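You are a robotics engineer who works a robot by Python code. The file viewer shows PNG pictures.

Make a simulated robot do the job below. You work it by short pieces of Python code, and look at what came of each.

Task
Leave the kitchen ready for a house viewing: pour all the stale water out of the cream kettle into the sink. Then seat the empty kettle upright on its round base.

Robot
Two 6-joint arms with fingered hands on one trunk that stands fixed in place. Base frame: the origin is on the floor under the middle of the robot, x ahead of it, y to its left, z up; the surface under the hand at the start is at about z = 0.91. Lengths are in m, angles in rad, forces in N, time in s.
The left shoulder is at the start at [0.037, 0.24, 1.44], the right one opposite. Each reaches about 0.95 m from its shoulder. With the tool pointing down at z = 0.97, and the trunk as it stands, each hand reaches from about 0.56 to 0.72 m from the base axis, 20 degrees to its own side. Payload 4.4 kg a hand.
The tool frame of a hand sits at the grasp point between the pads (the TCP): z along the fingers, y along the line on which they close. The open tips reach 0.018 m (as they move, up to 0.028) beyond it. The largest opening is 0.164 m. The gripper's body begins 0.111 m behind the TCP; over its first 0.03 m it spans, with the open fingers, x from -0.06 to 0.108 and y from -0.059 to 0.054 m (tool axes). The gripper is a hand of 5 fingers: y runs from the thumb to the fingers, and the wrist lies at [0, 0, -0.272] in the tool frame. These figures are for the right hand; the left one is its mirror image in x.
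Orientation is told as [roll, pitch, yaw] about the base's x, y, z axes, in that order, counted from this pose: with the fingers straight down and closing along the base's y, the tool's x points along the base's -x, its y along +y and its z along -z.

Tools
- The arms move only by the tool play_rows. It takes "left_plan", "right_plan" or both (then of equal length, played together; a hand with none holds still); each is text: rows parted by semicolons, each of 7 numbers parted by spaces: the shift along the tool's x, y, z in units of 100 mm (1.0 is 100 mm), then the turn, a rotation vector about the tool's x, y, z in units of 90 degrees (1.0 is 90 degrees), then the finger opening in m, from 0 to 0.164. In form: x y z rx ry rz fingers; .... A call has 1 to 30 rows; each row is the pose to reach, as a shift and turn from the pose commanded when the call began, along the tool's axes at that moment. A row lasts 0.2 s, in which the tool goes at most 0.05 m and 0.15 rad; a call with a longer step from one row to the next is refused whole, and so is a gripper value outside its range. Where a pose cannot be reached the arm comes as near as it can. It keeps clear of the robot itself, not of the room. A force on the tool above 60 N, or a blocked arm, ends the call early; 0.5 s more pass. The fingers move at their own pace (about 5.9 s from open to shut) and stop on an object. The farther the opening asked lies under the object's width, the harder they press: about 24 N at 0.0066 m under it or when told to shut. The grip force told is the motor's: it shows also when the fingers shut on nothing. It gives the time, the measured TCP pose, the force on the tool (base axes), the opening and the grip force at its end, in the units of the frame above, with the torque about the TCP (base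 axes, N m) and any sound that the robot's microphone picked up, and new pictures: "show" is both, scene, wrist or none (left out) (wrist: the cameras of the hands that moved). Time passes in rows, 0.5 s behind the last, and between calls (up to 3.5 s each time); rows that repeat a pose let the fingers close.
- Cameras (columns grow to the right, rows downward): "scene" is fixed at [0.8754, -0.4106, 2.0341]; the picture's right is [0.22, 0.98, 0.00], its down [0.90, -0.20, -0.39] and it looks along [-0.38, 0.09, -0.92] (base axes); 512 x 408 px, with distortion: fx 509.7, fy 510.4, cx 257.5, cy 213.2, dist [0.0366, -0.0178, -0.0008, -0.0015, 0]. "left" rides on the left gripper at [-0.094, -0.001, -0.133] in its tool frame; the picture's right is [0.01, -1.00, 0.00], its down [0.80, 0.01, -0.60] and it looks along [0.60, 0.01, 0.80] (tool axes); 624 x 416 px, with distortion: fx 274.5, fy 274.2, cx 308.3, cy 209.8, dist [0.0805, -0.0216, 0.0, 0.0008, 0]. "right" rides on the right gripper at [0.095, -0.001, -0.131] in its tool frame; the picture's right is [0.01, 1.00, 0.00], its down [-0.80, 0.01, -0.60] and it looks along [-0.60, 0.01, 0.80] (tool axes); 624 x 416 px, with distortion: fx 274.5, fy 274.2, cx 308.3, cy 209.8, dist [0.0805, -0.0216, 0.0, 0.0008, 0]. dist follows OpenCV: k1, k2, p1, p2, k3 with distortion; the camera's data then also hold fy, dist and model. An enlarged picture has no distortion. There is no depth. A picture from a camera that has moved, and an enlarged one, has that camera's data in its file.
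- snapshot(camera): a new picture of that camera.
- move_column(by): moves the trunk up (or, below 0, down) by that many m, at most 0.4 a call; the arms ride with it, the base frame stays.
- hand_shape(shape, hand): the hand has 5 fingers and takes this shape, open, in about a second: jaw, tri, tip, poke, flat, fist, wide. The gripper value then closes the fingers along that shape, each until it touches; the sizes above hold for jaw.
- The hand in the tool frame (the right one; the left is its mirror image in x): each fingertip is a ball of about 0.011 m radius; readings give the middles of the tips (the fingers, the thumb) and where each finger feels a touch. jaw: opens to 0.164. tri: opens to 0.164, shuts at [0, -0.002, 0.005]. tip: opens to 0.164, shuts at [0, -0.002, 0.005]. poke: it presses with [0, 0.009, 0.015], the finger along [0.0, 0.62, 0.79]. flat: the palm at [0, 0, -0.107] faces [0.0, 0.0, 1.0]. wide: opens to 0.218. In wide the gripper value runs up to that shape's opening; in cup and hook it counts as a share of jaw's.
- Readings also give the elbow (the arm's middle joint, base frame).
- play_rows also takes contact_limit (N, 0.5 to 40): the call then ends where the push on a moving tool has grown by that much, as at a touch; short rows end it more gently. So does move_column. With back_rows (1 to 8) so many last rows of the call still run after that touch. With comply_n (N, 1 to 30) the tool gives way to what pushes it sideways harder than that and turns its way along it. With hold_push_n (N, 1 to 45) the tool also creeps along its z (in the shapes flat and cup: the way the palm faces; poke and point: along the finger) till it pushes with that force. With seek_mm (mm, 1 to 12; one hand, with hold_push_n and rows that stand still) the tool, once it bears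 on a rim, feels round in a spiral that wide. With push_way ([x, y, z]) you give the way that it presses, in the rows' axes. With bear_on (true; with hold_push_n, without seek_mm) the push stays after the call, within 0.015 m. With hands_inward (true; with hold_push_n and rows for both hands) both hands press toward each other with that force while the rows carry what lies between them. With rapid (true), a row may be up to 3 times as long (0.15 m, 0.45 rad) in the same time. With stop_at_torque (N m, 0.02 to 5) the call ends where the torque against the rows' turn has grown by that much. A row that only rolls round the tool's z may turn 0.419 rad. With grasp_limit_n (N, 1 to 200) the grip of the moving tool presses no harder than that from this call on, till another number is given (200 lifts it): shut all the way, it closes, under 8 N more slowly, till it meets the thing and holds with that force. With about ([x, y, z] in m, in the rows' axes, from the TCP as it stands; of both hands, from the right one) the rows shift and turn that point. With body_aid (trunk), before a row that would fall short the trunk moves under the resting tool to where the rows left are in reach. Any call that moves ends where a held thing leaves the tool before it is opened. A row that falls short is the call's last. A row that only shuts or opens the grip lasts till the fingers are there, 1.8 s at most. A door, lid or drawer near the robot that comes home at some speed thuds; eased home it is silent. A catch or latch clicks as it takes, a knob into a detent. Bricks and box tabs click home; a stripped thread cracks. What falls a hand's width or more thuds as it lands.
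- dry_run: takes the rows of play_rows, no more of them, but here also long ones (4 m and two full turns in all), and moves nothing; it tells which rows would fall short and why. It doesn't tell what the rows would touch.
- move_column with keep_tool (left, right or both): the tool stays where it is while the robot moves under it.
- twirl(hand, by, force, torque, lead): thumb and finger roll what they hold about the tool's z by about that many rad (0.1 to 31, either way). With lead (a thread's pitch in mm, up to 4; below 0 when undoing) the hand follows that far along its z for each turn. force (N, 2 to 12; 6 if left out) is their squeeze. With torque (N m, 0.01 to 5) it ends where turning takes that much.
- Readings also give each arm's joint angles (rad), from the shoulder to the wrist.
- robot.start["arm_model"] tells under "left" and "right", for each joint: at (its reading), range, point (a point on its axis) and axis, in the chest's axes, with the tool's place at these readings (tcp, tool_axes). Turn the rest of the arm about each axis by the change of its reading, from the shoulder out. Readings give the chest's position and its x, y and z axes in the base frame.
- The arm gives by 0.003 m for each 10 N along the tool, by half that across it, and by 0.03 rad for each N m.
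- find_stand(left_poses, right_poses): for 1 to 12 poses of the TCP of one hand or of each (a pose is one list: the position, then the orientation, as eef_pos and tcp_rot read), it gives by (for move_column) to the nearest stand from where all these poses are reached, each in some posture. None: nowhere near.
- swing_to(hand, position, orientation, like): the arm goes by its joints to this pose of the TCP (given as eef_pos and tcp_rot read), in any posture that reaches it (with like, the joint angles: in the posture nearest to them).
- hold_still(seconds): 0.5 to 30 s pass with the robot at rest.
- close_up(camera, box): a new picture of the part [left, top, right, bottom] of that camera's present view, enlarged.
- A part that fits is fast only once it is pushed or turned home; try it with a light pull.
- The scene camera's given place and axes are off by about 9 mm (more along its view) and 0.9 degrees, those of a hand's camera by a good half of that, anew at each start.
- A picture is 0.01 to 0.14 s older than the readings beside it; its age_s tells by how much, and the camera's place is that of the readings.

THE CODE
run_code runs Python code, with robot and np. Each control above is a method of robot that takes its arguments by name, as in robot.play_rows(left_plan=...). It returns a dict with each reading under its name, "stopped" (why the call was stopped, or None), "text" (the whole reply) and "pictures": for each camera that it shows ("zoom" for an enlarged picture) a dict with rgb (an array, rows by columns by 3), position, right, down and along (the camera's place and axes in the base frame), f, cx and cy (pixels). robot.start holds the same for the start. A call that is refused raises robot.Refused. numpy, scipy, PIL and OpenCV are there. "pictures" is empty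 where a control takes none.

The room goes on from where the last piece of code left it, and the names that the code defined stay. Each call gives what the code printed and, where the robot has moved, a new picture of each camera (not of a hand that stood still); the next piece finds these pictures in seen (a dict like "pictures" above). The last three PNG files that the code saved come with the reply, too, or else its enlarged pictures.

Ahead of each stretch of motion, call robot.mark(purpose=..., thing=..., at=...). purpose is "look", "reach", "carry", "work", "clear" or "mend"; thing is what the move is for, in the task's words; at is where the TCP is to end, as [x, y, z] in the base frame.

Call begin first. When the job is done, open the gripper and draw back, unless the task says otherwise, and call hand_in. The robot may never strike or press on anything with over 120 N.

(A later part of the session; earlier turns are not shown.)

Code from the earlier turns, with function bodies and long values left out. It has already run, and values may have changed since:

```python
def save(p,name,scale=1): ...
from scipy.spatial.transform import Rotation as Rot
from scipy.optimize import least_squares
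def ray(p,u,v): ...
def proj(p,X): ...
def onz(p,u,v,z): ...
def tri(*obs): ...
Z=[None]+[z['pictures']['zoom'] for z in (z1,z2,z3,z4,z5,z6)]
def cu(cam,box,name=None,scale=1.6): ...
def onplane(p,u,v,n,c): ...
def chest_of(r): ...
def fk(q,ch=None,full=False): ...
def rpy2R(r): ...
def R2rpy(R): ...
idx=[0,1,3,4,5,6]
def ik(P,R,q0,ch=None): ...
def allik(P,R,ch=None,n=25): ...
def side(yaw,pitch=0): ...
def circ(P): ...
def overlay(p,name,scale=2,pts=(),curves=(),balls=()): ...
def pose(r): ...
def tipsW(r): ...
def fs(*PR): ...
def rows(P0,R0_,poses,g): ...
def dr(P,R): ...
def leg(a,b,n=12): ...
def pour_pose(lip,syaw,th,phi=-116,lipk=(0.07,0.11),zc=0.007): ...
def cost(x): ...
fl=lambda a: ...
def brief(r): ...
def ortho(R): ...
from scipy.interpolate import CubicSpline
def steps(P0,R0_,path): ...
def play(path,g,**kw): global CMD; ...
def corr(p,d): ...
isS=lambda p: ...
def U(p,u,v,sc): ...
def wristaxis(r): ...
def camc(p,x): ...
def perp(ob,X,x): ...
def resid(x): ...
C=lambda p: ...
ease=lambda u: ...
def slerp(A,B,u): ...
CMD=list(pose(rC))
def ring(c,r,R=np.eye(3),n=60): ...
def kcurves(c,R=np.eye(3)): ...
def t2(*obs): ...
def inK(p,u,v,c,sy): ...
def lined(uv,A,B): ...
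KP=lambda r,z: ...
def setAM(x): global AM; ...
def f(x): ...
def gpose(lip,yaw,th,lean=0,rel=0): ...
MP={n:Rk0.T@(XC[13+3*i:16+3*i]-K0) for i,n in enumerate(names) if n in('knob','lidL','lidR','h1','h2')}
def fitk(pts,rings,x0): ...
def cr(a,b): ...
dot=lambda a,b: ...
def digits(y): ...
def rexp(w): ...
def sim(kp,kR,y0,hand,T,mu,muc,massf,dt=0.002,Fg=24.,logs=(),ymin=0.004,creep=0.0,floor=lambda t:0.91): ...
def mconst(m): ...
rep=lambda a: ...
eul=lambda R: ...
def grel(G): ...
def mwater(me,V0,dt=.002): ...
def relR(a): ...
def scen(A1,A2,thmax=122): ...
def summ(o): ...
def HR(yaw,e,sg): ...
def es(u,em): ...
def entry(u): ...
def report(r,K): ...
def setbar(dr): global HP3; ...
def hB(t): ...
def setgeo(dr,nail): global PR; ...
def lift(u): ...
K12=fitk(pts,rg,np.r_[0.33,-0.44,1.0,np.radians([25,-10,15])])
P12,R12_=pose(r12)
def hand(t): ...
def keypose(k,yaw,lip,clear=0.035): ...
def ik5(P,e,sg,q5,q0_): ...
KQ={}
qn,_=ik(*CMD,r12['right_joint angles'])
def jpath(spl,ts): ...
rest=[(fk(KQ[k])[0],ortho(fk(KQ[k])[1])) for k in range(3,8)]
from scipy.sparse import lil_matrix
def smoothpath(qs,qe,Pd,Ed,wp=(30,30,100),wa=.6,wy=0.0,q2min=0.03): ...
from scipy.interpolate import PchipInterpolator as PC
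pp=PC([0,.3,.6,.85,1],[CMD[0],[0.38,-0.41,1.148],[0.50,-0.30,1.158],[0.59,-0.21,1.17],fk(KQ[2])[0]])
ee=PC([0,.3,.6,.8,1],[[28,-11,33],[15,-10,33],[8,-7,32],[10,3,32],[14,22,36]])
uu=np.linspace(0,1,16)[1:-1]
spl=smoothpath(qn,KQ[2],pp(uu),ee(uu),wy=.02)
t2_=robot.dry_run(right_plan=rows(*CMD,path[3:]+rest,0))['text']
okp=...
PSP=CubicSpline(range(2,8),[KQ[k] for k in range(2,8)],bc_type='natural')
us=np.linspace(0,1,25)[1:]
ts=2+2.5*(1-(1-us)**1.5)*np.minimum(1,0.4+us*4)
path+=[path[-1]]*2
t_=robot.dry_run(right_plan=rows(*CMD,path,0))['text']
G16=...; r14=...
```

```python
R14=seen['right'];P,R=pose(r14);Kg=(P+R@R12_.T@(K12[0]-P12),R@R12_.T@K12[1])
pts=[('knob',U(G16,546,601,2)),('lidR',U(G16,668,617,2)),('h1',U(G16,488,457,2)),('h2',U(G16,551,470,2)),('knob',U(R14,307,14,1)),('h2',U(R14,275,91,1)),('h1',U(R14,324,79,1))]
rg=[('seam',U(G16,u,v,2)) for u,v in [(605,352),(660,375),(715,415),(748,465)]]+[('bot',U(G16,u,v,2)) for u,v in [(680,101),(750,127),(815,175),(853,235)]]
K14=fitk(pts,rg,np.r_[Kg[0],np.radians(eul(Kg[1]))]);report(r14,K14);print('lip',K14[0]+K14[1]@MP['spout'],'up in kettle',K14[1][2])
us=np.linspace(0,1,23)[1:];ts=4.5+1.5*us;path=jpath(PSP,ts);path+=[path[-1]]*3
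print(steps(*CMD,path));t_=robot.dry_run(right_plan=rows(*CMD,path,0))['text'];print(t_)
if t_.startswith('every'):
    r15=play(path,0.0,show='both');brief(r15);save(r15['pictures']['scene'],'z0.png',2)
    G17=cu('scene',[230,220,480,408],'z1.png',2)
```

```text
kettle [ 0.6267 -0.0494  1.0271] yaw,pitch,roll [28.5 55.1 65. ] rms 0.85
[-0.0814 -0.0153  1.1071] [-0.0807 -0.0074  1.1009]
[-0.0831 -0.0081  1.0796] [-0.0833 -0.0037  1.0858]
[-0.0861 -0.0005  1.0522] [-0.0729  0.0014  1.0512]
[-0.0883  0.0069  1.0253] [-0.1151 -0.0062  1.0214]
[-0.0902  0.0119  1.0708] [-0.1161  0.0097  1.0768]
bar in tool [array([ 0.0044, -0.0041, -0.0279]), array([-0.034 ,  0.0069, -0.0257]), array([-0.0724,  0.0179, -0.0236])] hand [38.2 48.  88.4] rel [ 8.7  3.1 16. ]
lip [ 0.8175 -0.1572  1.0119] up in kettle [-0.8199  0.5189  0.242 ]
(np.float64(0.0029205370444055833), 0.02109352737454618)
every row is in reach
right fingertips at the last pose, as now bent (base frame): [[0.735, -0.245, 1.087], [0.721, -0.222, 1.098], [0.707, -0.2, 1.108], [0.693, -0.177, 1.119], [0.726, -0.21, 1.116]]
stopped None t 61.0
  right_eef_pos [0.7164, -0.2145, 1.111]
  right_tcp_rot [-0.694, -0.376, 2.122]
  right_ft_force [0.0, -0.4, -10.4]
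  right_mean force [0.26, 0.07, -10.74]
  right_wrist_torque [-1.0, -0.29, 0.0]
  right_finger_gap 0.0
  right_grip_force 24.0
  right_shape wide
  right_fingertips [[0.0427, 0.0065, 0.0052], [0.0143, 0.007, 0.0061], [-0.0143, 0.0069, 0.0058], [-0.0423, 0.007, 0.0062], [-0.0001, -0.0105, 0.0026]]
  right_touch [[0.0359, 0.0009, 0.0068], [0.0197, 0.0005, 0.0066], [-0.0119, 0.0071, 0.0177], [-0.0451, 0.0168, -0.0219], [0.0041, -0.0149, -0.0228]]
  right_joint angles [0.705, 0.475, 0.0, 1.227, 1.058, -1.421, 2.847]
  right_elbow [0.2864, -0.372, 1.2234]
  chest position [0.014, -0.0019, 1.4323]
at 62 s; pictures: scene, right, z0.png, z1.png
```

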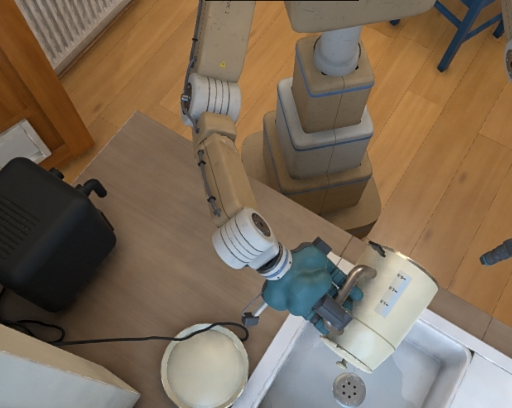

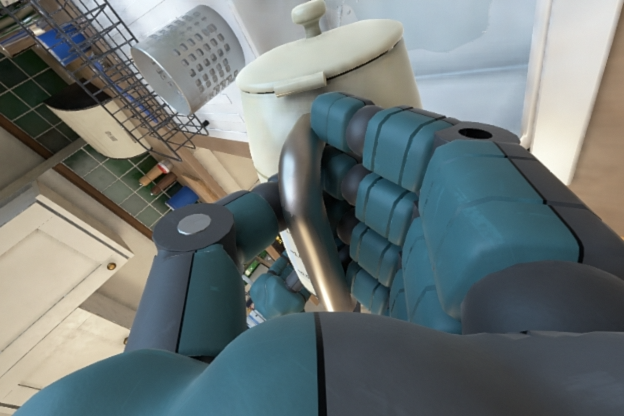

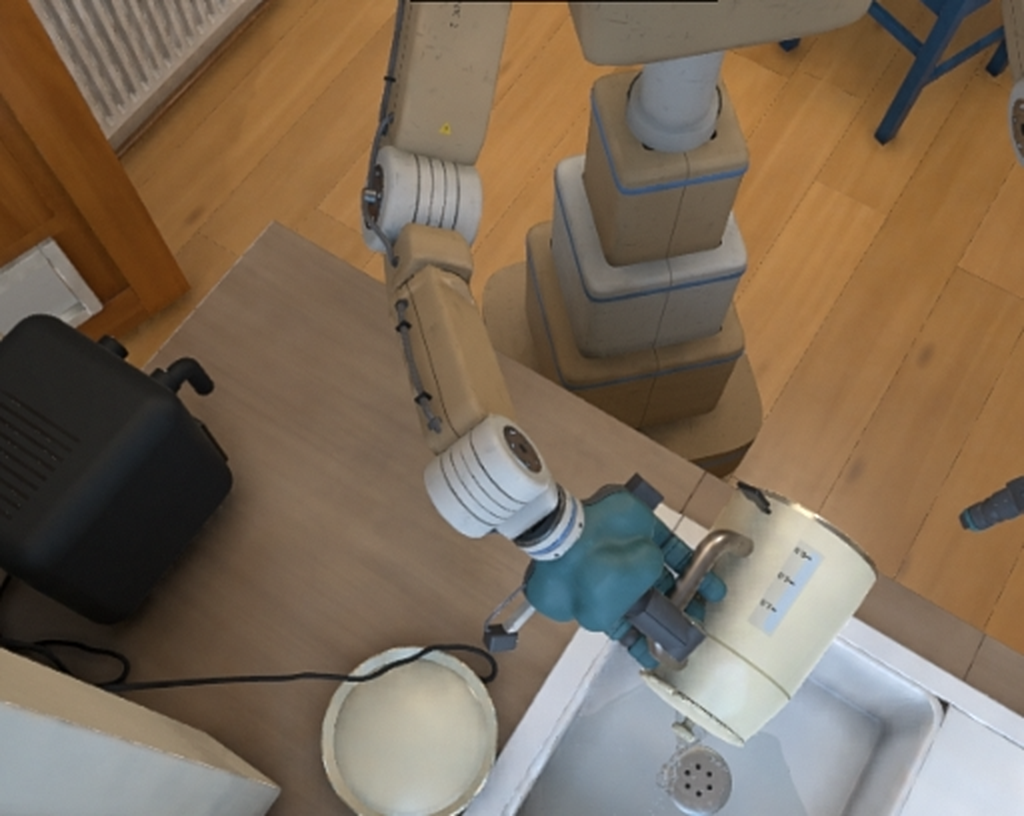

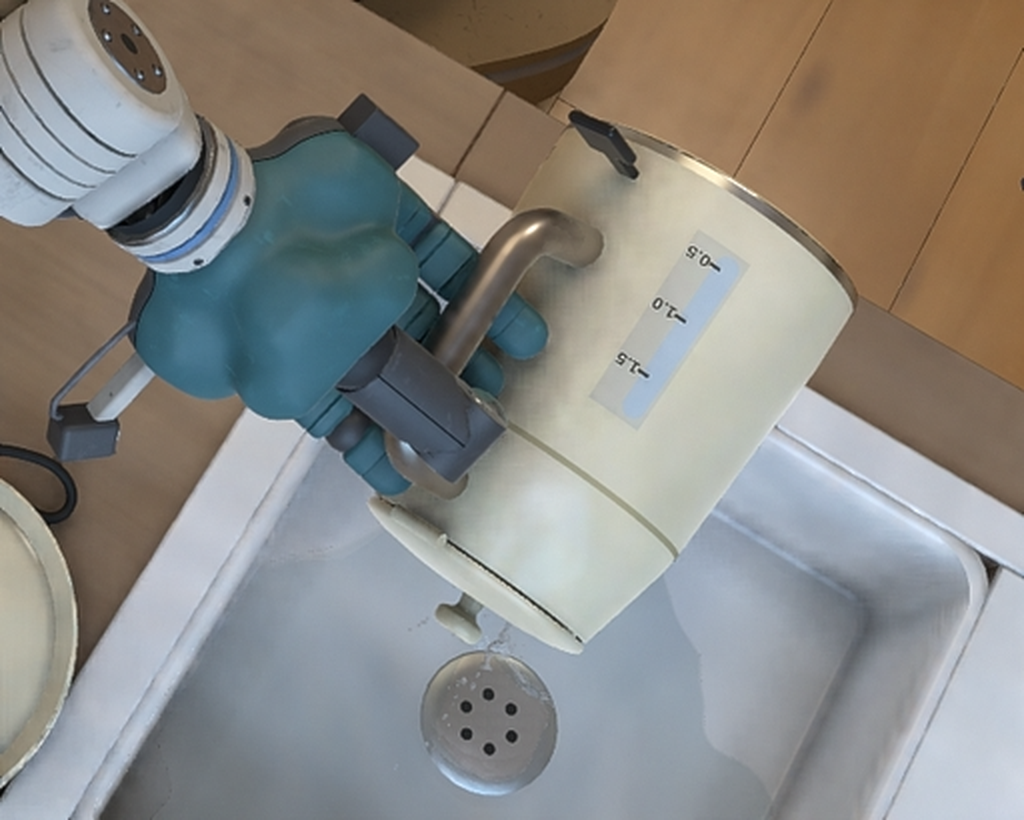

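```python
P,R=pose(r14);REL=(R.T@(K14[0]-P),R.T@K14[1])
for e,sg,yw in [(43,142,67),(48,144,68),(50,148,70),(48,148,72)]:
    R=HR(yw,e,sg)[0];lipo=R@(REL[0]+REL[1]@MP['spout']);P=np.array([0.765,-0.168,0.955])-lipo;q,er=ik(P,R,KQ[7]);up=(R@REL[1])[2]
    print(e,sg,P,q[idx].round(2),round(er,4),'tilt',np.degrees(np.arccos(up[2])).round(1),'az',np.degrees(np.arctan2(up[1],-up[0])).round(1),'low',np.concatenate(kcurves(P+R@REL[0],R@REL[1]))[:,2].min().round(3))
    if (e,sg)==(48,144): qE=q;erE=er
if erE>1e-3 or qE[6]>2.95 or qE[3]<0.45: qE=KQ[7]
PSP2=CubicSpline(range(2,8),[KQ[k] for k in range(2,7)]+[qE],bc_type='natural')
us=np.linspace(0,1,13)[1:];path=jpath(PSP2,6+ease(us));path+=[path[-1]]*8
print(steps(*CMD,path));t_=robot.dry_run(right_plan=rows(*CMD,path,0))['text'];print(t_)
if t_.startswith('every'):
    r16=play(path,0.0);brief(r16)
    G18=cu('scene',[230,220,480,408],'z1.png',2)
```

```text
43 142 [ 0.7055 -0.2335  1.108 ] [ 0.77  0.53  0.97  1.24 -1.48  2.85] 0.0 tilt 113.1 az 31.3 low 0.961
48 144 [ 0.7138 -0.2219  1.1153] [ 0.84  0.5   0.94  1.12 -1.53  2.92] 0.0 tilt 111.8 az 25.9 low 0.965
50 148 [ 0.7219 -0.2185  1.1188] [ 0.91  0.48  0.85  1.08 -1.55  2.95] 0.0 tilt 112.9 az 22.5 low 0.966
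48 148 [ 0.7219 -0.2254  1.1165] [ 0.93  0.5   0.77  1.13 -1.55  2.86] 0.0 tilt 114.0 az 24.3 low 0.965
(np.float64(0.0017999926025891138), 0.03591334694575283)
every row is in reach
right fingertips at the last pose, as now bent (base frame): [[0.724, -0.254, 1.087], [0.714, -0.232, 1.103], [0.706, -0.21, 1.118], [0.696, -0.187, 1.134], [0.725, -0.222, 1.12]]
stopped None t 71.8
  right_eef_pos [0.7153, -0.2234, 1.1182]
  right_tcp_rot [-0.495, -0.572, 1.964]
  right_ft_force [0.0, 0.7, -10.0]
  right_mean force [-0.03, 0.18, -10.34]
  right_wrist_torque [-1.06, -0.37, -0.01]
  right_finger_gap 0.0
  right_grip_force 24.6
  right_shape wide
  right_fingertips [[0.0427, 0.0066, 0.0051], [0.0131, 0.0067, 0.0046], [-0.0136, 0.0068, 0.0052], [-0.0434, 0.0062, 0.005], [0.0, -0.0097, 0.0012]]
  right_touch [[0.0366, 0.0012, 0.0061], [0.0186, 0.0009, 0.0059], [-0.0112, 0.0062, 0.0167], [-0.0453, 0.0168, -0.0217], [0.0036, -0.0147, -0.024]]
  right_joint angles [0.831, 0.503, 0.0, 1.005, 1.131, -1.548, 2.965]
  right_elbow [0.3158, -0.3681, 1.2577]
  chest position [0.0144, -0.0019, 1.4323]
at 72 s; pictures: scene, right, z1.png
```

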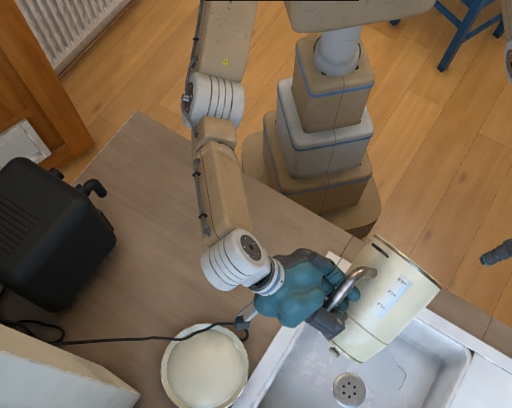

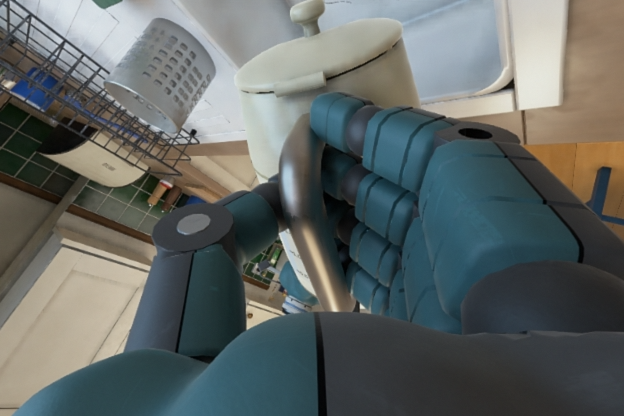

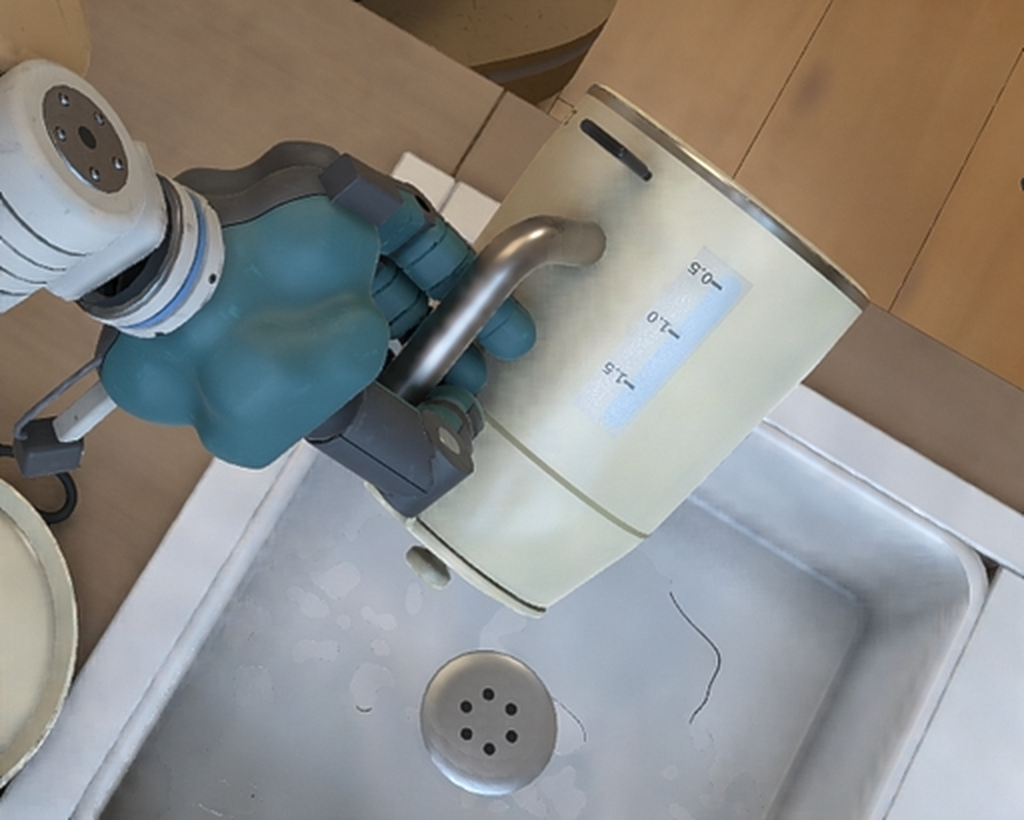

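```python
# cord in 3D by epipolar matching
cS=np.array([(0,172),(40,171),(78,166),(120,168),(160,173),(190,169),(225,151),(265,137),(295,121),(340,119),(375,127),(397,148),(398,166)],float)
cR=np.array([(0,455),(100,405),(180,362),(215,351),(300,352),(370,351),(420,333),(480,300),(560,266),(610,243),(680,231),(740,228),(772,236),(778,255)],float)/1.6
tt=np.linspace(0,len(cR)-1,300);cRi=np.c_[np.interp(tt,range(len(cR)),cR[:,0]),np.interp(tt,range(len(cR)),cR[:,1])]
BC=np.array([0.7371,-0.4874,0.922]);CORD=[];cz2,cz4=C(Z[2]),C(Z[4])
for u,v in cS:
    X=min((tri((cz2,u,v),(cz4,*p)) for p in cRi),key=lambda a:a[1][0])[0];CORD.append(X);d=X-BC;print(X.round(3),'r',np.hypot(*d[:2]).round(3),'az',np.degrees(np.arctan2(d[1],d[0])).round(0))
REL12=(R12_.T@(K12[0]-P12),R12_.T@K12[1])
def handfor(kp,kyaw,rel):
    Rk=Rot.from_euler('z',kyaw,degrees=True).as_matrix();R=Rk@rel[1].T;return np.array(kp)-R@rel[0],R
for ky in (-40,-50,-60,-70,-80):
    P,R=handfor(BC,ky,REL12);print(ky,P,ik(P,R,[0.4,0.1,0,1.1,1.5,0.8,0.3]))
for e,sg,yw,lx in [(45,156,76,0.745),(45,158,80,0.735),(44,155,75,0.75)]:
    R=HR(yw,e,sg)[0];P=np.array([lx,-0.168,0.955])-R@(REL[0]+REL[1]@MP['spout']);q,er=ik(P,R,qE);up=(R@REL[1])[2]
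    print(e,sg,P,q[idx].round(2),round(er,4),'tilt',np.degrees(np.arccos(up[2])).round(1),'az',np.degrees(np.arctan2(up[1],-up[0])).round(1))
```

```text
[ 0.666 -0.614  1.027] r 0.145 az -119.0
[ 0.667 -0.595  1.009] r 0.128 az -123.0
[ 0.666 -0.575  0.996] r 0.113 az -129.0
[ 0.671 -0.552  0.988] r 0.093 az -136.0
[ 0.677 -0.53   0.981] r 0.074 az -144.0
[ 0.677 -0.513  0.973] r 0.065 az -157.0
[ 0.669 -0.491  0.965] r 0.068 az -177.0
[ 0.664 -0.467  0.954] r 0.076 az 164.0
[ 0.657 -0.447  0.949] r 0.089 az 153.0
[ 0.66  -0.419  0.939] r 0.103 az 139.0
[ 0.668 -0.399  0.929] r 0.112 az 128.0
[ 0.682 -0.388  0.92 ] r 0.114 az 119.0
[ 0.69  -0.389  0.901] r 0.109 az 116.0
-40 [ 0.6685 -0.4319  1.0808] (array([0.1837, 0.1307, 0.    , 1.4691, 1.8082, 0.682 , 0.1384]), np.float64(1.540482048869978e-11))
-50 [ 0.6792 -0.4209  1.0808] (array([0.3096, 0.0501, 0.    , 1.3165, 1.6756, 0.8909, 0.207 ]), np.float64(7.368627762778187e-11))
-60 [ 0.6916 -0.4118  1.0808] (array([0.4779, 0.0118, 0.    , 1.0792, 1.6042, 1.1166, 0.304 ]), np.float64(3.1055226665726777e-12))
-70 [ 0.7054 -0.4051  1.0808] (array([0.722 , 0.0087, 0.    , 0.6852, 1.6112, 1.3413, 0.4712]), np.float64(5.6353053992824195e-12))
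-80 [ 0.7202 -0.4008  1.0808] (array([1.0206, 0.0202, 0.    , 0.1707, 1.7199, 1.4642, 0.6979]), np.float64(0.021922274513890467))
45 156 [ 0.7125 -0.2365  1.1146] [ 0.95  0.52  0.68  1.21 -1.58  2.87] 0.0 tilt 120.2 az 23.0
45 158 [ 0.7095 -0.2386  1.115 ] [ 1.02  0.52  0.54  1.2  -1.61  2.78] 0.0 tilt 121.2 az 21.9
44 155 [ 0.7145 -0.2385  1.1131] [ 0.94  0.53  0.67  1.22 -1.56  2.85] 0.0 tilt 120.3 az 24.4
at 72 s; pictures: none, as the robot has not moved
```

```python
RF=HR(75,45,156)[0];PF=np.array([0.745,-0.168,0.957])-RF@(REL[0]+REL[1]@MP['spout']);qF,_=ik(PF,RF,qE)
P0,R0_=CMD
path=[(P0+(PF-P0)*ease(u),slerp(R0_,RF,ease(u))) for u in np.linspace(0,1,7)[1:]]+[(PF,RF)]*8
t_=robot.dry_run(right_plan=rows(*CMD,path,0))['text'];print(t_)
if t_.startswith('every'):
    r17=play(path,0.0);brief(r17)
PP,RP=handfor(BC+[0.025,0.02,0.05],-56,REL12);qP,_=ik(PP,RP,[0.4,0.1,0,1.1,1.5,0.8,0.3]);print(PP,eul(RP@side(0).T),qP)
pp=PC([0,.2,.4,.6,.8,1],[PF,[0.69,-0.21,1.135],[0.66,-0.21,1.17],[0.645,-0.26,1.17],[0.67,-0.34,1.15],PP]);ee=PC([0,.2,.4,.6,.8,1],[[75,45,156],[45,46,102],[18,30,52],[-8,6,27],[-32,0,18],eul(RP@side(0).T)])
uu=np.linspace(0,1,18)[1:-1];splR=smoothpath(qF,qP,pp(uu),ee(uu),wa=.3,wy=.02)
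us=np.linspace(0,1,31)[1:];ts=(0.6*ease(us)+0.4*us);pathR=jpath(splR,ts)
for (P,R),t in list(zip(pathR,ts))[1::2]: print(P.round(3),eul(R@side(0).T).round(1),splR(t)[idx].round(2),'up',(R@REL12[1])[2].round(2),'lip',(P+R@(REL12[0]+REL12[1]@MP['spout'])).round(3),'low',np.concatenate(kcurves(P+R@REL12[0],R@REL12[1]))[:,2].min().round(3))
print(steps(*CMD,pathR));print(robot.dry_run(right_plan=rows(*CMD,pathR,0))['text'])
```

```text
every row is in reach
right fingertips at the last pose, as now bent (base frame): [[0.716, -0.266, 1.086], [0.71, -0.245, 1.104], [0.703, -0.224, 1.123], [0.697, -0.203, 1.141], [0.722, -0.237, 1.121]]
stopped None t 75.0
  right_eef_pos [0.7121, -0.2372, 1.1189]
  right_tcp_rot [-0.392, -0.707, 1.879]
  right_ft_force [0.1, 0.7, -9.6]
  right_mean force [-0.05, 0.06, -10.41]
  right_wrist_torque [-1.07, -0.33, -0.02]
  right_finger_gap 0.0
  right_grip_force 24.1
  right_shape wide
  right_fingertips [[0.0427, 0.0066, 0.0051], [0.0131, 0.0067, 0.0046], [-0.0136, 0.0068, 0.0052], [-0.0434, 0.0062, 0.005], [0.0, -0.0097, 0.0012]]
  right_touch [[0.0357, 0.0009, 0.0061], [0.0185, 0.0009, 0.0061], [-0.0127, 0.0059, 0.0153], [-0.0446, 0.0155, -0.022], [0.0035, -0.0141, -0.0244]]
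  right_joint angles [0.915, 0.532, 0.0, 0.78, 1.227, -1.59, 2.941]
  right_elbow [0.3295, -0.3722, 1.2858]
  chest position [0.0135, -0.0019, 1.4315]
[ 0.7115 -0.3952  1.1308] [-52.4356   0.7708  15.0553] [0.4857 0.008  0.     1.2202 1.6826 1.061  0.1347]
[ 0.709 -0.23   1.119] [ 73.2  45.6 146.9] [ 0.89  0.52  0.82  1.2  -1.56  2.83] up [-0.75  0.48 -0.46] lip [ 0.764 -0.153  0.973] low 0.977
[ 0.705 -0.221  1.122] [ 70.4  46.1 134.3] [ 0.84  0.51  0.94  1.18 -1.55  2.71] up [-0.76  0.56 -0.33] lip [ 0.772 -0.147  0.981] low 0.984
[ 0.697 -0.215  1.128] [ 66.5  46.2 118.6] [ 0.77  0.51  1.09  1.16 -1.53  2.57] up [-0.76  0.63 -0.15] lip [ 0.779 -0.14   0.994] low 0.992
[ 0.687 -0.214  1.136] [ 61.3  45.3 100.2] [ 0.7   0.52  1.25  1.15 -1.49  2.4 ] up [-0.75  0.66  0.07] lip [ 0.784 -0.138  1.014] low 0.981
[ 0.677 -0.214  1.151] [54.8 41.2 78.9] [ 0.61  0.55  1.41  1.17 -1.4   2.18] up [-0.7   0.63  0.34] lip [ 0.793 -0.132  1.052] low 0.965
[ 0.667 -0.212  1.167] [49.5 33.1 58.4] [ 0.49  0.58  1.56  1.23 -1.23  1.91] up [-0.57  0.54  0.62] lip [ 0.798 -0.12   1.101] low 0.963
[ 0.655 -0.218  1.17 ] [45.2 22.8 43.1] [ 0.35  0.6   1.65  1.33 -1.    1.62] up [-0.4   0.41  0.82] lip [ 0.795 -0.12   1.141] low 0.968
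[ 0.647 -0.238  1.171] [39.3 12.4 32.1] [ 0.21  0.6   1.7   1.47 -0.75  1.31] up [-0.22  0.27  0.94] lip [ 0.794 -0.147  1.178] low 0.985
[ 0.646 -0.269  1.169] [31.7  4.8 24.9] [ 0.12  0.59  1.7   1.6  -0.53  1.04] up [-0.08  0.17  0.98] lip [ 0.799 -0.195  1.201] low 1.001
[ 0.658 -0.306  1.158] [21.6 -0.7 20.2] [ 0.08  0.53  1.67  1.69 -0.33  0.79] up [0.02 0.09 1.  ] lip [ 0.817 -0.258  1.208] low 1.005
[ 0.684 -0.344  1.146] [ 6.8 -5.2 17.7] [ 0.1   0.41  1.6   1.74 -0.08  0.56] up [0.1  0.05 0.99] lip [ 0.845 -0.336  1.209] low 0.999
[ 0.712 -0.377  1.138] [-11.4  -6.8  17.3] [0.18 0.27 1.5  1.75 0.23 0.37] up [0.13 0.05 0.99] lip [ 0.866 -0.419  1.206] low 0.991
[ 0.726 -0.397  1.133] [-28.8  -5.   17.3] [0.3  0.15 1.4  1.73 0.56 0.24] up [0.1  0.04 0.99] lip [ 0.863 -0.484  1.196] low 0.986
[ 0.723 -0.401  1.131] [-42.7  -1.8  16.5] [0.4  0.06 1.3  1.7  0.85 0.17] up [0.04 0.03 1.  ] lip [ 0.837 -0.52   1.184] low 0.982
[ 0.711 -0.395  1.131] [-52.4   0.8  15.1] [0.49 0.01 1.22 1.68 1.06 0.13] up [0. 0. 1.] lip [ 0.806 -0.533  1.177] low 0.982
(np.float64(0.024473549433718593), 0.17250569379888492)
right hand would fall short: row 23, 24, 25, 26, 27, 28, 29, 30 (row 23: the arm can't take that pose from this posture; short by 0.016 m and 0.122 rad; another posture of the arm reaches the last pose; with body_aid the robot looks for a place from which the rows are in reach)
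right fingertips at the last pose, as now bent (base frame): [[0.701, -0.412, 1.172], [0.707, -0.407, 1.144], [0.712, -0.403, 1.117], [0.718, -0.398, 1.089], [0.72, -0.392, 1.135]]
at 75 s; pictures: scene, right
```

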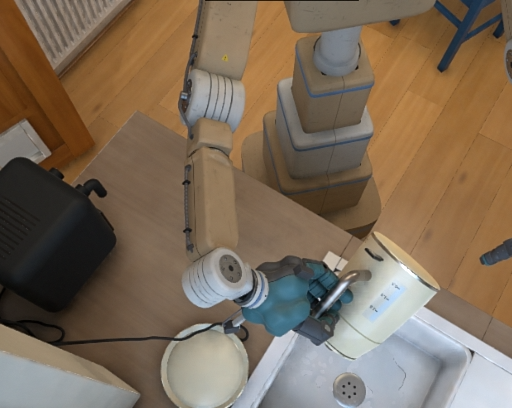

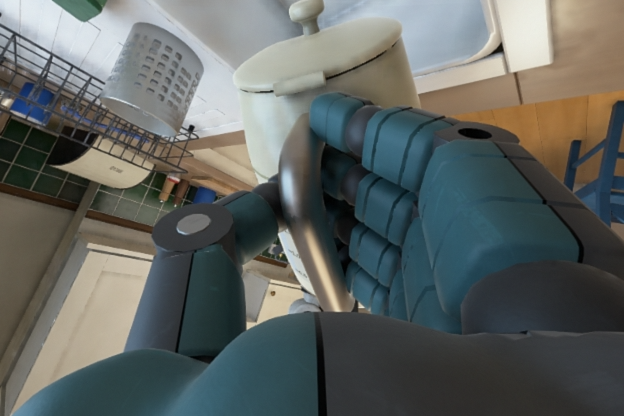

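```python
def resample(spl,t0,t1,n,k=0.7):
    T=np.linspace(t0,t1,80);F=jpath(spl,T);d=np.r_[0,np.cumsum([np.hypot(np.linalg.norm(F[i+1][0]-F[i][0])/.03,Rot.from_matrix(F[i][1].T@F[i+1][1]).magnitude()/.15) for i in range(79)])]
    us=np.linspace(0,1,n+1)[1:];return np.interp((k*ease(us)+(1-k)*us)*d[-1],d,T)
pp=PC([0,.2,.4,.6,.8,1],[PF,[0.69,-0.21,1.135],[0.655,-0.21,1.165],[0.625,-0.26,1.155],[0.65,-0.335,1.135],PP])
splR=smoothpath(qF,qP,pp(uu),ee(uu),wp=(60,60,150),wa=.3,wy=.02)
found=[]
for n in (18,19,20,21,22):
  tA=resample(splR,0,.5,30-n,.3);tB=resample(splR,.5,1,n)
  for de in (0,.7,-.7,1.4,-1.4):
    pB=[(P,Rot.from_rotvec(np.cross([0,0,1],R[:,2])*np.radians(de)*np.exp(-(splR(t)[5]/.5)**2)).as_matrix()@R) for (P,R),t in zip(jpath(splR,tB),tB)]
    t_=robot.dry_run(right_plan=rows(*CMD,jpath(splR,tA)+pB,0))['text'];print(n,de,np.abs(splR(tB)[:,5]).min().round(3),t_[:70].split('\n')[0])
    if t_.startswith('every'): found.append((n,de,pB))
for t in np.linspace(0,1,11): P,R=fk(splR(t));print(P.round(3),eul(R@side(0).T).round(1),splR(t)[idx].round(2),'low',np.concatenate(kcurves(P+R@REL12[0],R@REL12[1]))[:,2].min().round(3))
```

```text
18 0 0.008 right hand would fall short: row 22 (row 22: the arm can't take that p
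18 0.7 0.008 right hand would fall short: row 21, 22, 23, 24, 25, 26, 27, 28, 29, 3
18 -0.7 0.008 every row is in reach
18 1.4 0.008 right hand would fall short: row 23, 24, 25, 26, 27, 28, 29, 30 (row 2
18 -1.4 0.008 right hand would fall short: row 21, 22, 23, 24, 25, 26 (row 21: the a
19 0 0.053 right hand would fall short: row 21, 22, 23, 24, 25, 26, 27, 28, 29, 3
19 0.7 0.053 right hand would fall short: row 21, 22, 23, 24, 25, 26, 27, 28, 29, 3
19 -0.7 0.053 every row is in reach
19 1.4 0.053 right hand would fall short: row 21, 22, 23, 24, 25, 26, 27, 28, 29, 3
19 -1.4 0.053 right hand would fall short: row 21, 22, 23 (row 21: the arm can't tak
20 0 0.008 right hand would fall short: row 20, 21, 22, 23, 24, 25, 26, 27, 28, 2
20 0.7 0.008 right hand would fall short: row 20, 21, 22, 23, 24, 25, 26, 27, 28, 2
20 -0.7 0.008 every row is in reach
20 1.4 0.008 right hand would fall short: row 20, 21, 22, 23, 24, 25, 26, 27, 28, 2
20 -1.4 0.008 right hand would fall short: row 20, 21, 22, 23 (row 20: the arm can't
21 0 0.047 right hand would fall short: row 20, 21, 22, 23, 24, 25, 26, 27, 28, 2
21 0.7 0.047 right hand would fall short: row 20, 21, 22, 23, 24, 25, 26, 27, 28, 2
21 -0.7 0.047 every row is in reach
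21 1.4 0.047 right hand would fall short: row 20, 21, 22, 23, 24, 25, 26, 27, 28, 2
21 -1.4 0.047 right hand would fall short: row 20, 21, 22, 23 (row 20: the arm can't
22 0 0.008 right hand would fall short: row 19, 20, 21, 22, 23, 24, 25, 26, 27, 2
22 0.7 0.008 right hand would fall short: row 19, 20, 21, 22, 23, 24, 25, 26, 27, 2
22 -0.7 0.008 every row is in reach
22 1.4 0.008 right hand would fall short: row 19, 20, 21, 22, 23, 24, 25, 26, 27, 2
22 -1.4 0.008 right hand would fall short: row 19, 20, 21 (row 19: the arm can't tak
[ 0.711 -0.236  1.117] [ 75.  45. 156.] [ 0.92  0.53  0.73  1.21 -1.57  2.91] low 0.974
[ 0.703 -0.218  1.125] [ 68.7  46.3 128.7] [ 0.81  0.51  1.    1.16 -1.54  2.67] low 0.988
[ 0.689 -0.211  1.135] [ 60.9  45.4 101.8] [ 0.7   0.51  1.25  1.14 -1.49  2.43] low 0.983
[ 0.674 -0.211  1.153] [52.5 39.8 74.5] [ 0.57  0.55  1.47  1.16 -1.36  2.16] low 0.962
[ 0.655 -0.211  1.165] [46.8 29.4 52.1] [ 0.41  0.58  1.64  1.24 -1.14  1.84] low 0.959
[ 0.637 -0.227  1.162] [41.  17.4 37.1] [ 0.22  0.6   1.74  1.36 -0.84  1.49] low 0.966
[ 0.626 -0.259  1.155] [32.3  7.1 27.2] [ 0.07  0.57  1.77  1.5  -0.56  1.15] low 0.981
[ 0.631 -0.296  1.143] [20.  -0.7 20.9] [-0.01  0.48  1.75  1.62 -0.3   0.83] low 0.989
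[ 0.653 -0.336  1.133] [ 0.2 -6.6 17.8] [0.01 0.3  1.68 1.68 0.03 0.5 ] low 0.986
[ 0.69  -0.375  1.129] [-26.2  -5.9  17.7] [0.18 0.1  1.53 1.68 0.5  0.24] low 0.982
[ 0.711 -0.395  1.131] [-52.4   0.8  15.1] [0.49 0.01 1.22 1.68 1.06 0.13] low 0.982
at 75 s; pictures: scene
```

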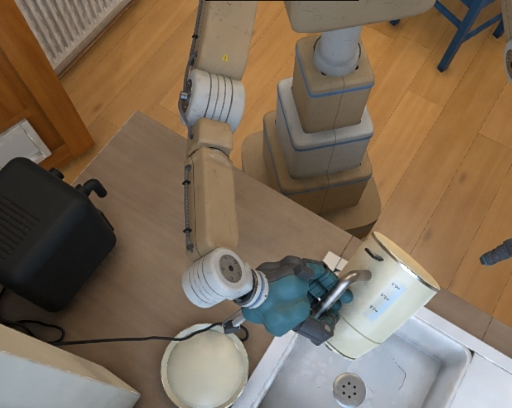

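```python
tA=resample(splR,0,.6,22,.5);pA=jpath(splR,tA);print(steps(*CMD,pA));t_=robot.dry_run(right_plan=rows(*CMD,pA,0))['text'];print(t_)
if t_.startswith('every') and steps(*CMD,pA)[1]<.15:
    robot.mark(purpose='carry',thing='empty kettle to its round base',at=fl(handfor(BC,-56,REL12)[0]))
    r18=play(pA,0.0);brief(r18)
    q18=np.array(r18['right_joint angles']);print(splR(.6))
    for u in np.linspace(0,1,6):
        P,R=fk(q18+(qP-q18)*u);print(P.round(3),eul(R@side(0).T).round(1),'kettle',(P+R@REL12[0]).round(3),'lip',(P+R@(REL12[0]+REL12[1]@MP['spout'])).round(3),'low',np.concatenate(kcurves(P+R@REL12[0],R@REL12[1]))[:,2].min().round(3))
    tB=resample(splR,.6,1,16,.7)
    mkB=lambda de:[(P,Rot.from_rotvec(np.cross([0,0,1],R[:,2])*np.radians(de)*np.exp(-(splR(t)[5]/.4)**2)).as_matrix()@R) for (P,R),t in zip(jpath(splR,tB),tB)]
    print(splR(tB)[:,5],steps(*CMD,mkB(0)))
    for de in np.arange(-1.6,0.9,.2): print(round(de,1),robot.dry_run(right_plan=rows(*CMD,mkB(de),0))['text'][:60].split('\n')[0])
```

```text
(np.float64(0.009094209235376063), 0.1290324605971563)
every row is in reach
right fingertips at the last pose, as now bent (base frame): [[0.649, -0.277, 1.192], [0.639, -0.268, 1.166], [0.63, -0.258, 1.141], [0.62, -0.249, 1.116], [0.624, -0.252, 1.162]]
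stopped None t 80.2
  right_eef_pos [0.6257, -0.2612, 1.156]
  right_tcp_rot [-1.308, 1.066, 2.363]
  right_ft_force [0.5, 0.3, -10.8]
  right_wrist_torque [-0.39, 0.52, -0.01]
  right_finger_gap 0.0
  right_grip_force 23.7
  right_shape wide
  right_fingertips [[0.0427, 0.0066, 0.0051], [0.0131, 0.0067, 0.0046], [-0.0142, 0.0061, 0.0049], [-0.0434, 0.0062, 0.005], [0.0, -0.0097, 0.0012]]
  right_touch [[0.036, 0.0005, 0.0055], [0.019, 0.001, 0.0065], [-0.0131, 0.0061, 0.017], [-0.0454, 0.0163, -0.0222], [0.0043, -0.014, -0.0235]]
  right_joint angles [0.044, 0.578, 0.0, 1.824, 1.449, -0.548, 1.232]
  right_elbow [0.0673, -0.4362, 1.1371]
  chest position [0.0112, -0.003, 1.4322]
[ 0.0727  0.5734  0.      1.7653  1.5027 -0.5566  1.1533]
[ 0.615 -0.253  1.162] [32.1  7.1 27.9] kettle [ 0.658 -0.19   0.997] lip [ 0.77  -0.179  1.186] low 0.987
[ 0.681 -0.296  1.207] [16.8 -6.6 24.5] kettle [ 0.777 -0.243  1.062] lip [ 0.839 -0.265  1.272] low 1.055
[ 0.722 -0.346  1.225] [ -1.2 -14.3  24.6] kettle [ 0.848 -0.326  1.096] lip [ 0.871 -0.366  1.311] low 1.081
[ 0.739 -0.388  1.214] [-20.3 -14.7  25.4] kettle [ 0.867 -0.408  1.086] lip [ 0.873 -0.456  1.301] low 1.07
[ 0.735 -0.407  1.178] [-37.6  -8.8  23. ] kettle [ 0.836 -0.462  1.037] lip [ 0.851 -0.515  1.25 ] low 1.03
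[ 0.711 -0.395  1.131] [-52.4   0.8  15.1] kettle [ 0.762 -0.467  0.972] lip [ 0.806 -0.533  1.177] low 0.982
[-0.5192 -0.4642 -0.394  -0.3107 -0.2151 -0.1077  0.0107  0.1384  0.2738  0.4142  0.5554  0.692   0.8168  0.9234  1.0061  1.061 ] (np.float64(0.016495721708420428), 0.13581350743119935)
-1.6 right hand would fall short: row 7, 8, 9, 10, 11 (row 7: the
-1.4 right hand would fall short: row 7, 8, 9 (row 7: the arm can
-1.2 right hand would fall short: row 7, 8 (row 7: the arm can't 
-1.0 every row is in reach
-0.8 every row is in reach
-0.6 every row is in reach
-0.4 every row is in reach
-0.2 right hand would fall short: row 7, 8, 9, 10, 11, 12 (row 7:
-0.0 right hand would fall short: row 7, 8, 9, 10, 11, 12, 13, 14
0.2 right hand would fall short: row 7, 8, 9, 10, 11, 12, 13, 14
0.4 right hand would fall short: row 7, 8, 9, 10, 11, 12, 13, 14
0.6 right hand would fall short: row 7, 8, 9, 10, 11, 12, 13, 14
0.8 right hand would fall short: row 7, 8, 9, 10, 11, 12, 13, 14
at 80 s; pictures: scene, right
```

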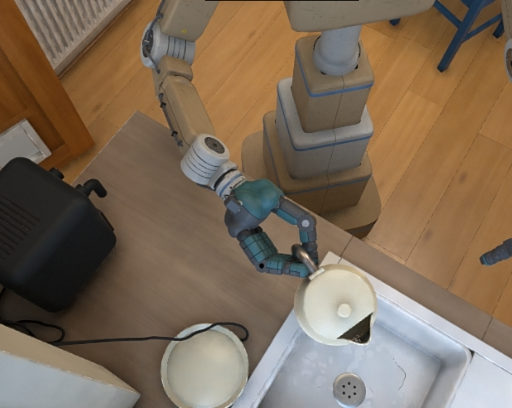

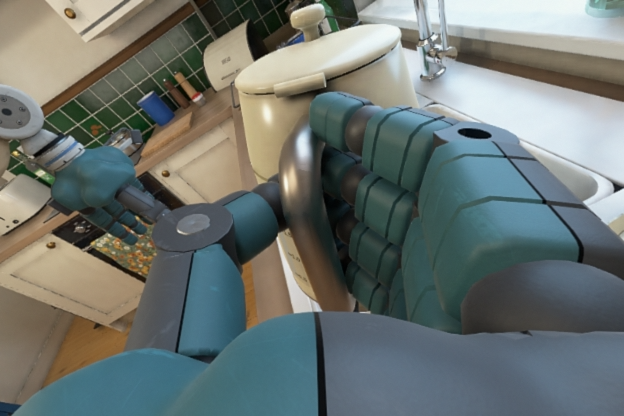

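```python
qs=splR(.84);Ps,Rs=fk(qs);Rs=ortho(Rs);print(qs)
for u in np.linspace(0,1,4):
    P,R=fk(q18+(qs-q18)*u);print(P.round(3),eul(R@side(0).T).round(1),'low',np.concatenate(kcurves(P+R@REL12[0],R@REL12[1]))[:,2].min().round(3))
try:
    r19=robot.swing_to(hand='right',position=fl(Ps),orientation=fl(R2rpy(Rs)),like=fl(qs));brief(r19);CMD=[Ps,Rs]
    pB=jpath(splR,resample(splR,.84,1,11,.9)) if r19['stopped'] is None and r19['right_joint angles'][5]>0 else None
except robot.Refused as e:
    print('refused',e);pB=mkB(-1.0)
if pB:
    t_=robot.dry_run(right_plan=rows(*CMD,pB,0))['text'];print(steps(*CMD,pB),t_)
    if t_.startswith('every'):
        r20=play(pB,0.0);brief(r20);print(PP,Rot.from_matrix(pose(r20)[1]@RP.T).as_rotvec())
        G19=cu('scene',[135,275,295,408],'z1.png',2)
```

```text
[0.055  0.2098 0.     1.6389 1.6869 0.2036 0.3771]
[ 0.615 -0.253  1.162] [32.1  7.1 27.9] low 0.987
[ 0.646 -0.277  1.176] [20.6 -3.5 23.2] low 1.023
[ 0.665 -0.315  1.167] [ 5.9 -8.7 20.4] low 1.02
[ 0.667 -0.353  1.131] [-9.9 -7.4 17.6] low 0.984
refused it found no way there; nothing moved
(np.float64(0.016495721708420428), 0.13584787779483218) every row is in reach
right fingertips at the last pose, as now bent (base frame): [[0.701, -0.412, 1.172], [0.707, -0.407, 1.144], [0.713, -0.402, 1.118], [0.718, -0.398, 1.089], [0.72, -0.392, 1.135]]
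stopped None t 84.8
  right_eef_pos [0.713, -0.3965, 1.1314]
  right_tcp_rot [-1.512, 1.302, 0.71]
  right_ft_force [-0.6, -0.5, -10.1]
  right_wrist_torque [0.58, 0.39, 0.02]
  right_finger_gap 0.0
  right_grip_force 24.0
  right_shape wide
  right_fingertips [[0.0426, 0.0065, 0.0051], [0.0142, 0.0053, 0.0045], [-0.0142, 0.0061, 0.0049], [-0.0426, 0.0068, 0.005], [0.0, -0.0097, 0.0012]]
  right_touch [[0.0347, -0.0016, 0.0051], [0.0182, 0.0005, 0.0047], None, [-0.0456, 0.0059, 0.0181], [0.0034, -0.0143, -0.0234]]
  right_joint angles [0.478, -0.003, 0.0, 1.244, 1.681, 1.066, 0.124]
  right_elbow [0.2126, -0.2251, 1.13]
  chest position [0.0133, -0.0012, 1.4301]
[ 0.7115 -0.3952  1.1308] [ 0.0051 -0.0031 -0.0024]
at 85 s; pictures: scene, right, z1.png
```

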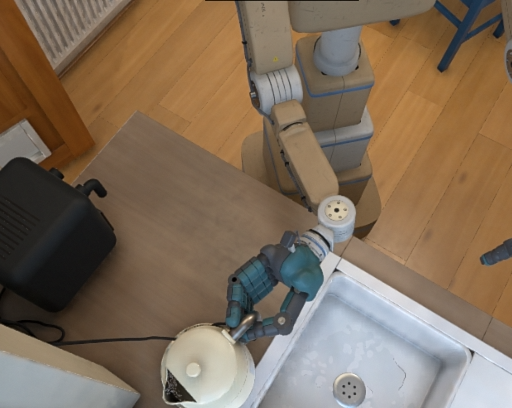

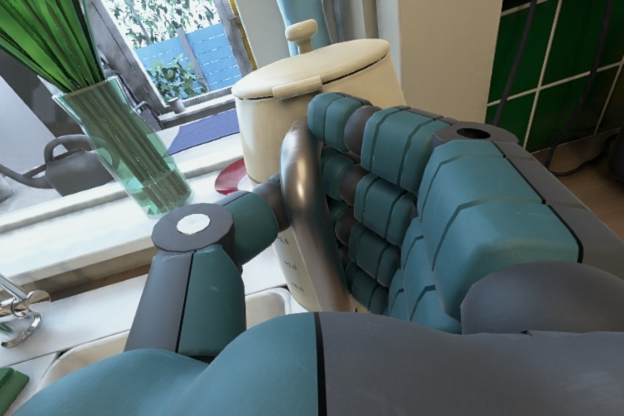

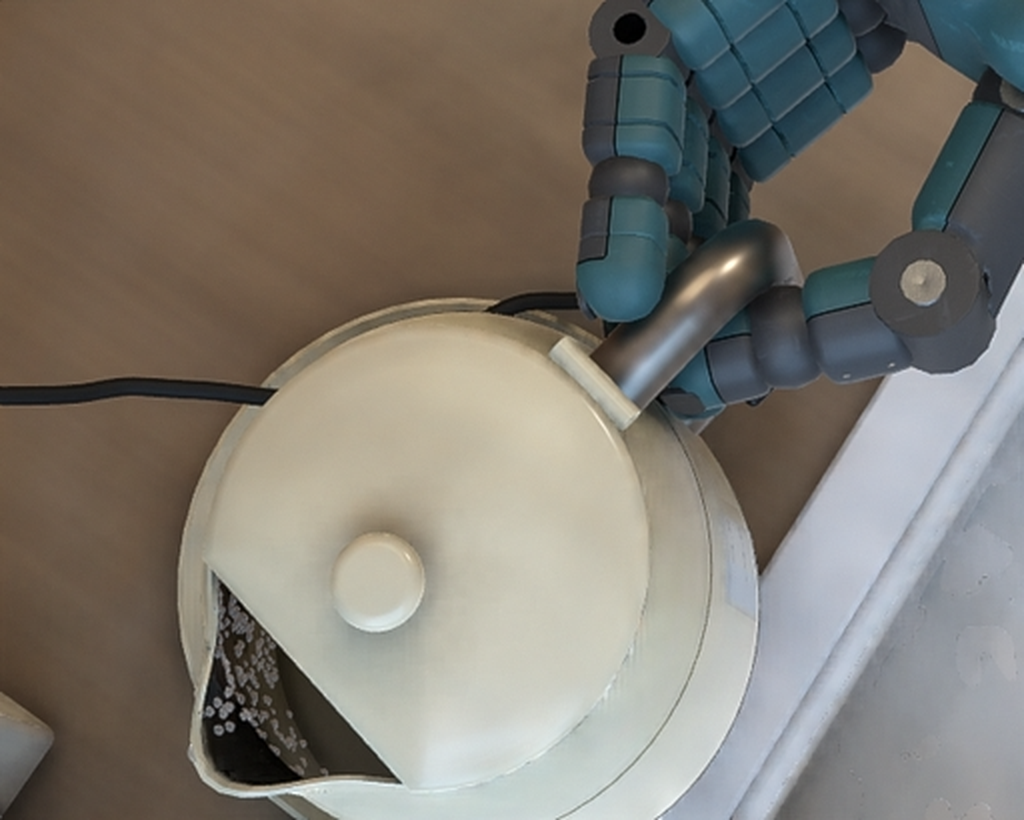

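```python
G20=cu('right',[210,5,430,150],'z0.png',2)
```

```text
at 85 s; pictures: z0.png
```

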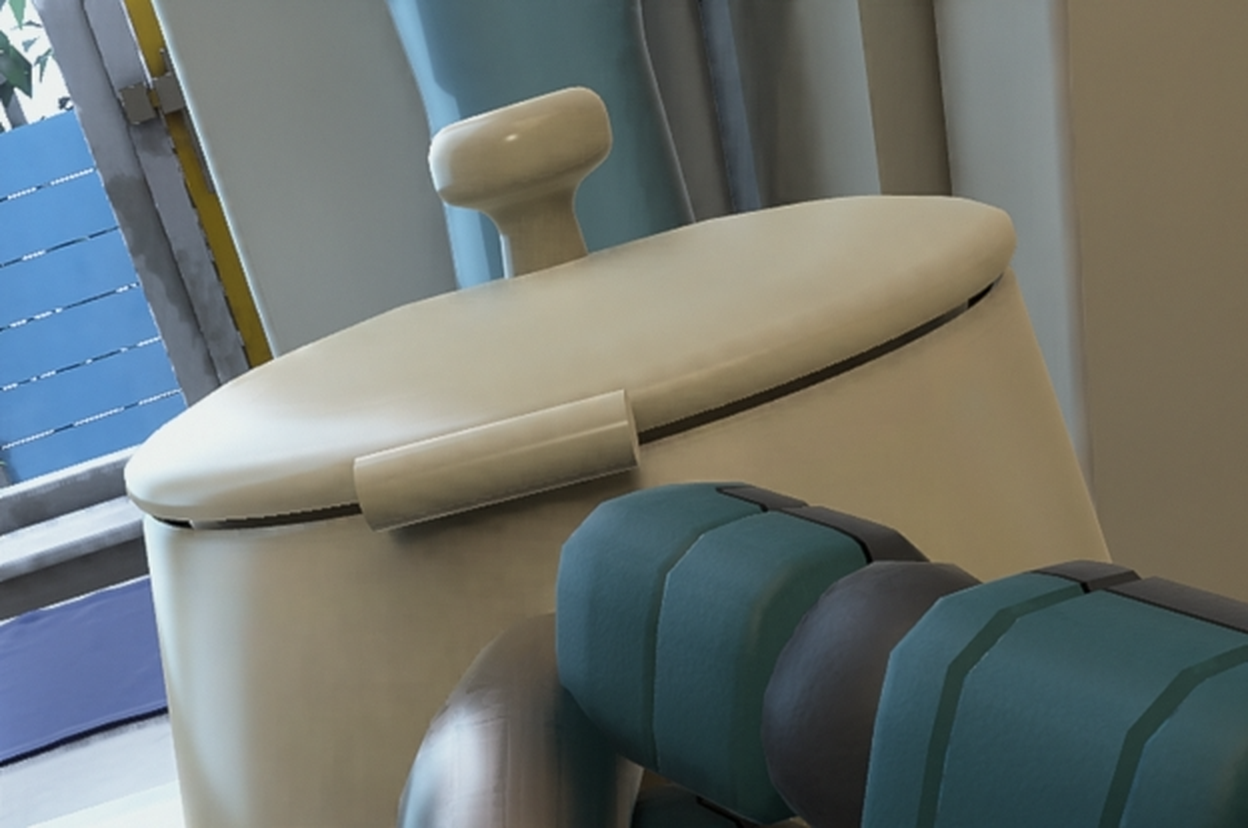

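```python
R20=seen['right']
pts=[('knob',U(G19,378,582,2)),('lidL',U(G19,205,558,2)),('lidR',U(G19,408,789,2)),('h1',U(G19,558,346,2)),('h2',U(G19,632,421,2)),('knob',U(G20,521,143,2)),('h2',U(G20,366,494,2)),('h1',U(G20,631,428,2))]
rg=[('seam',U(G19,u,v,2)) for u,v in [(668,415),(698,485),(710,570),(700,650),(665,730),(610,790)]]+[('bot',U(G19,u,v,2)) for u,v in [(742,510),(759,600),(752,680),(725,750),(680,805)]]+[('lid',U(G19,u,v,2)) for u,v in [(235,455),(290,378),(370,327),(450,313),(530,338),(646,500),(645,600),(605,700),(520,770)]]
K20=fitk(pts,rg,np.r_[BC+[.025,.02,.05],np.radians([-56,0,0])]);report(r20,K20)
print('base now',circ([onz(C(G19),u/2,v/2,0.9304) for u,v in [(178,590),(195,490),(240,410),(330,328),(420,299),(480,300),(190,670),(280,808)]]))
overlay(C(G19),'z0.png',2,curves=kcurves(*K20)+[ring([BC[0],BC[1],.9304],.0914)])
overlay(C(R20),'z1.png',2,curves=kcurves(*K20))
```

```text
kettle [ 0.7602 -0.4663  0.971 ] yaw,pitch,roll [-57.5   2.3   0.8] rms 1.0
[-0.0848 -0.0166  1.1068] [-0.0855 -0.0069  1.1011]
[-0.0855 -0.0084  1.0795] [-0.0857 -0.0048  1.0846]
[-0.085  -0.0021  1.0518] None
[-0.0849  0.0043  1.0242] [-0.0719  0.0071  1.0218]
[-0.0901  0.0093  1.0694] [-0.1151  0.0107  1.0733]
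bar in tool [array([ 0.0077, -0.0047, -0.0282]), array([-0.031 ,  0.0052, -0.0291]), array([-0.0698,  0.0152, -0.03  ])] hand [-52.6   0.9  15.4] rel [ 5.  -1.3 14.4]
base now [ 0.7366 -0.4875  0.0918  0.0005]
at 85 s; pictures: z0.png, z1.png
```

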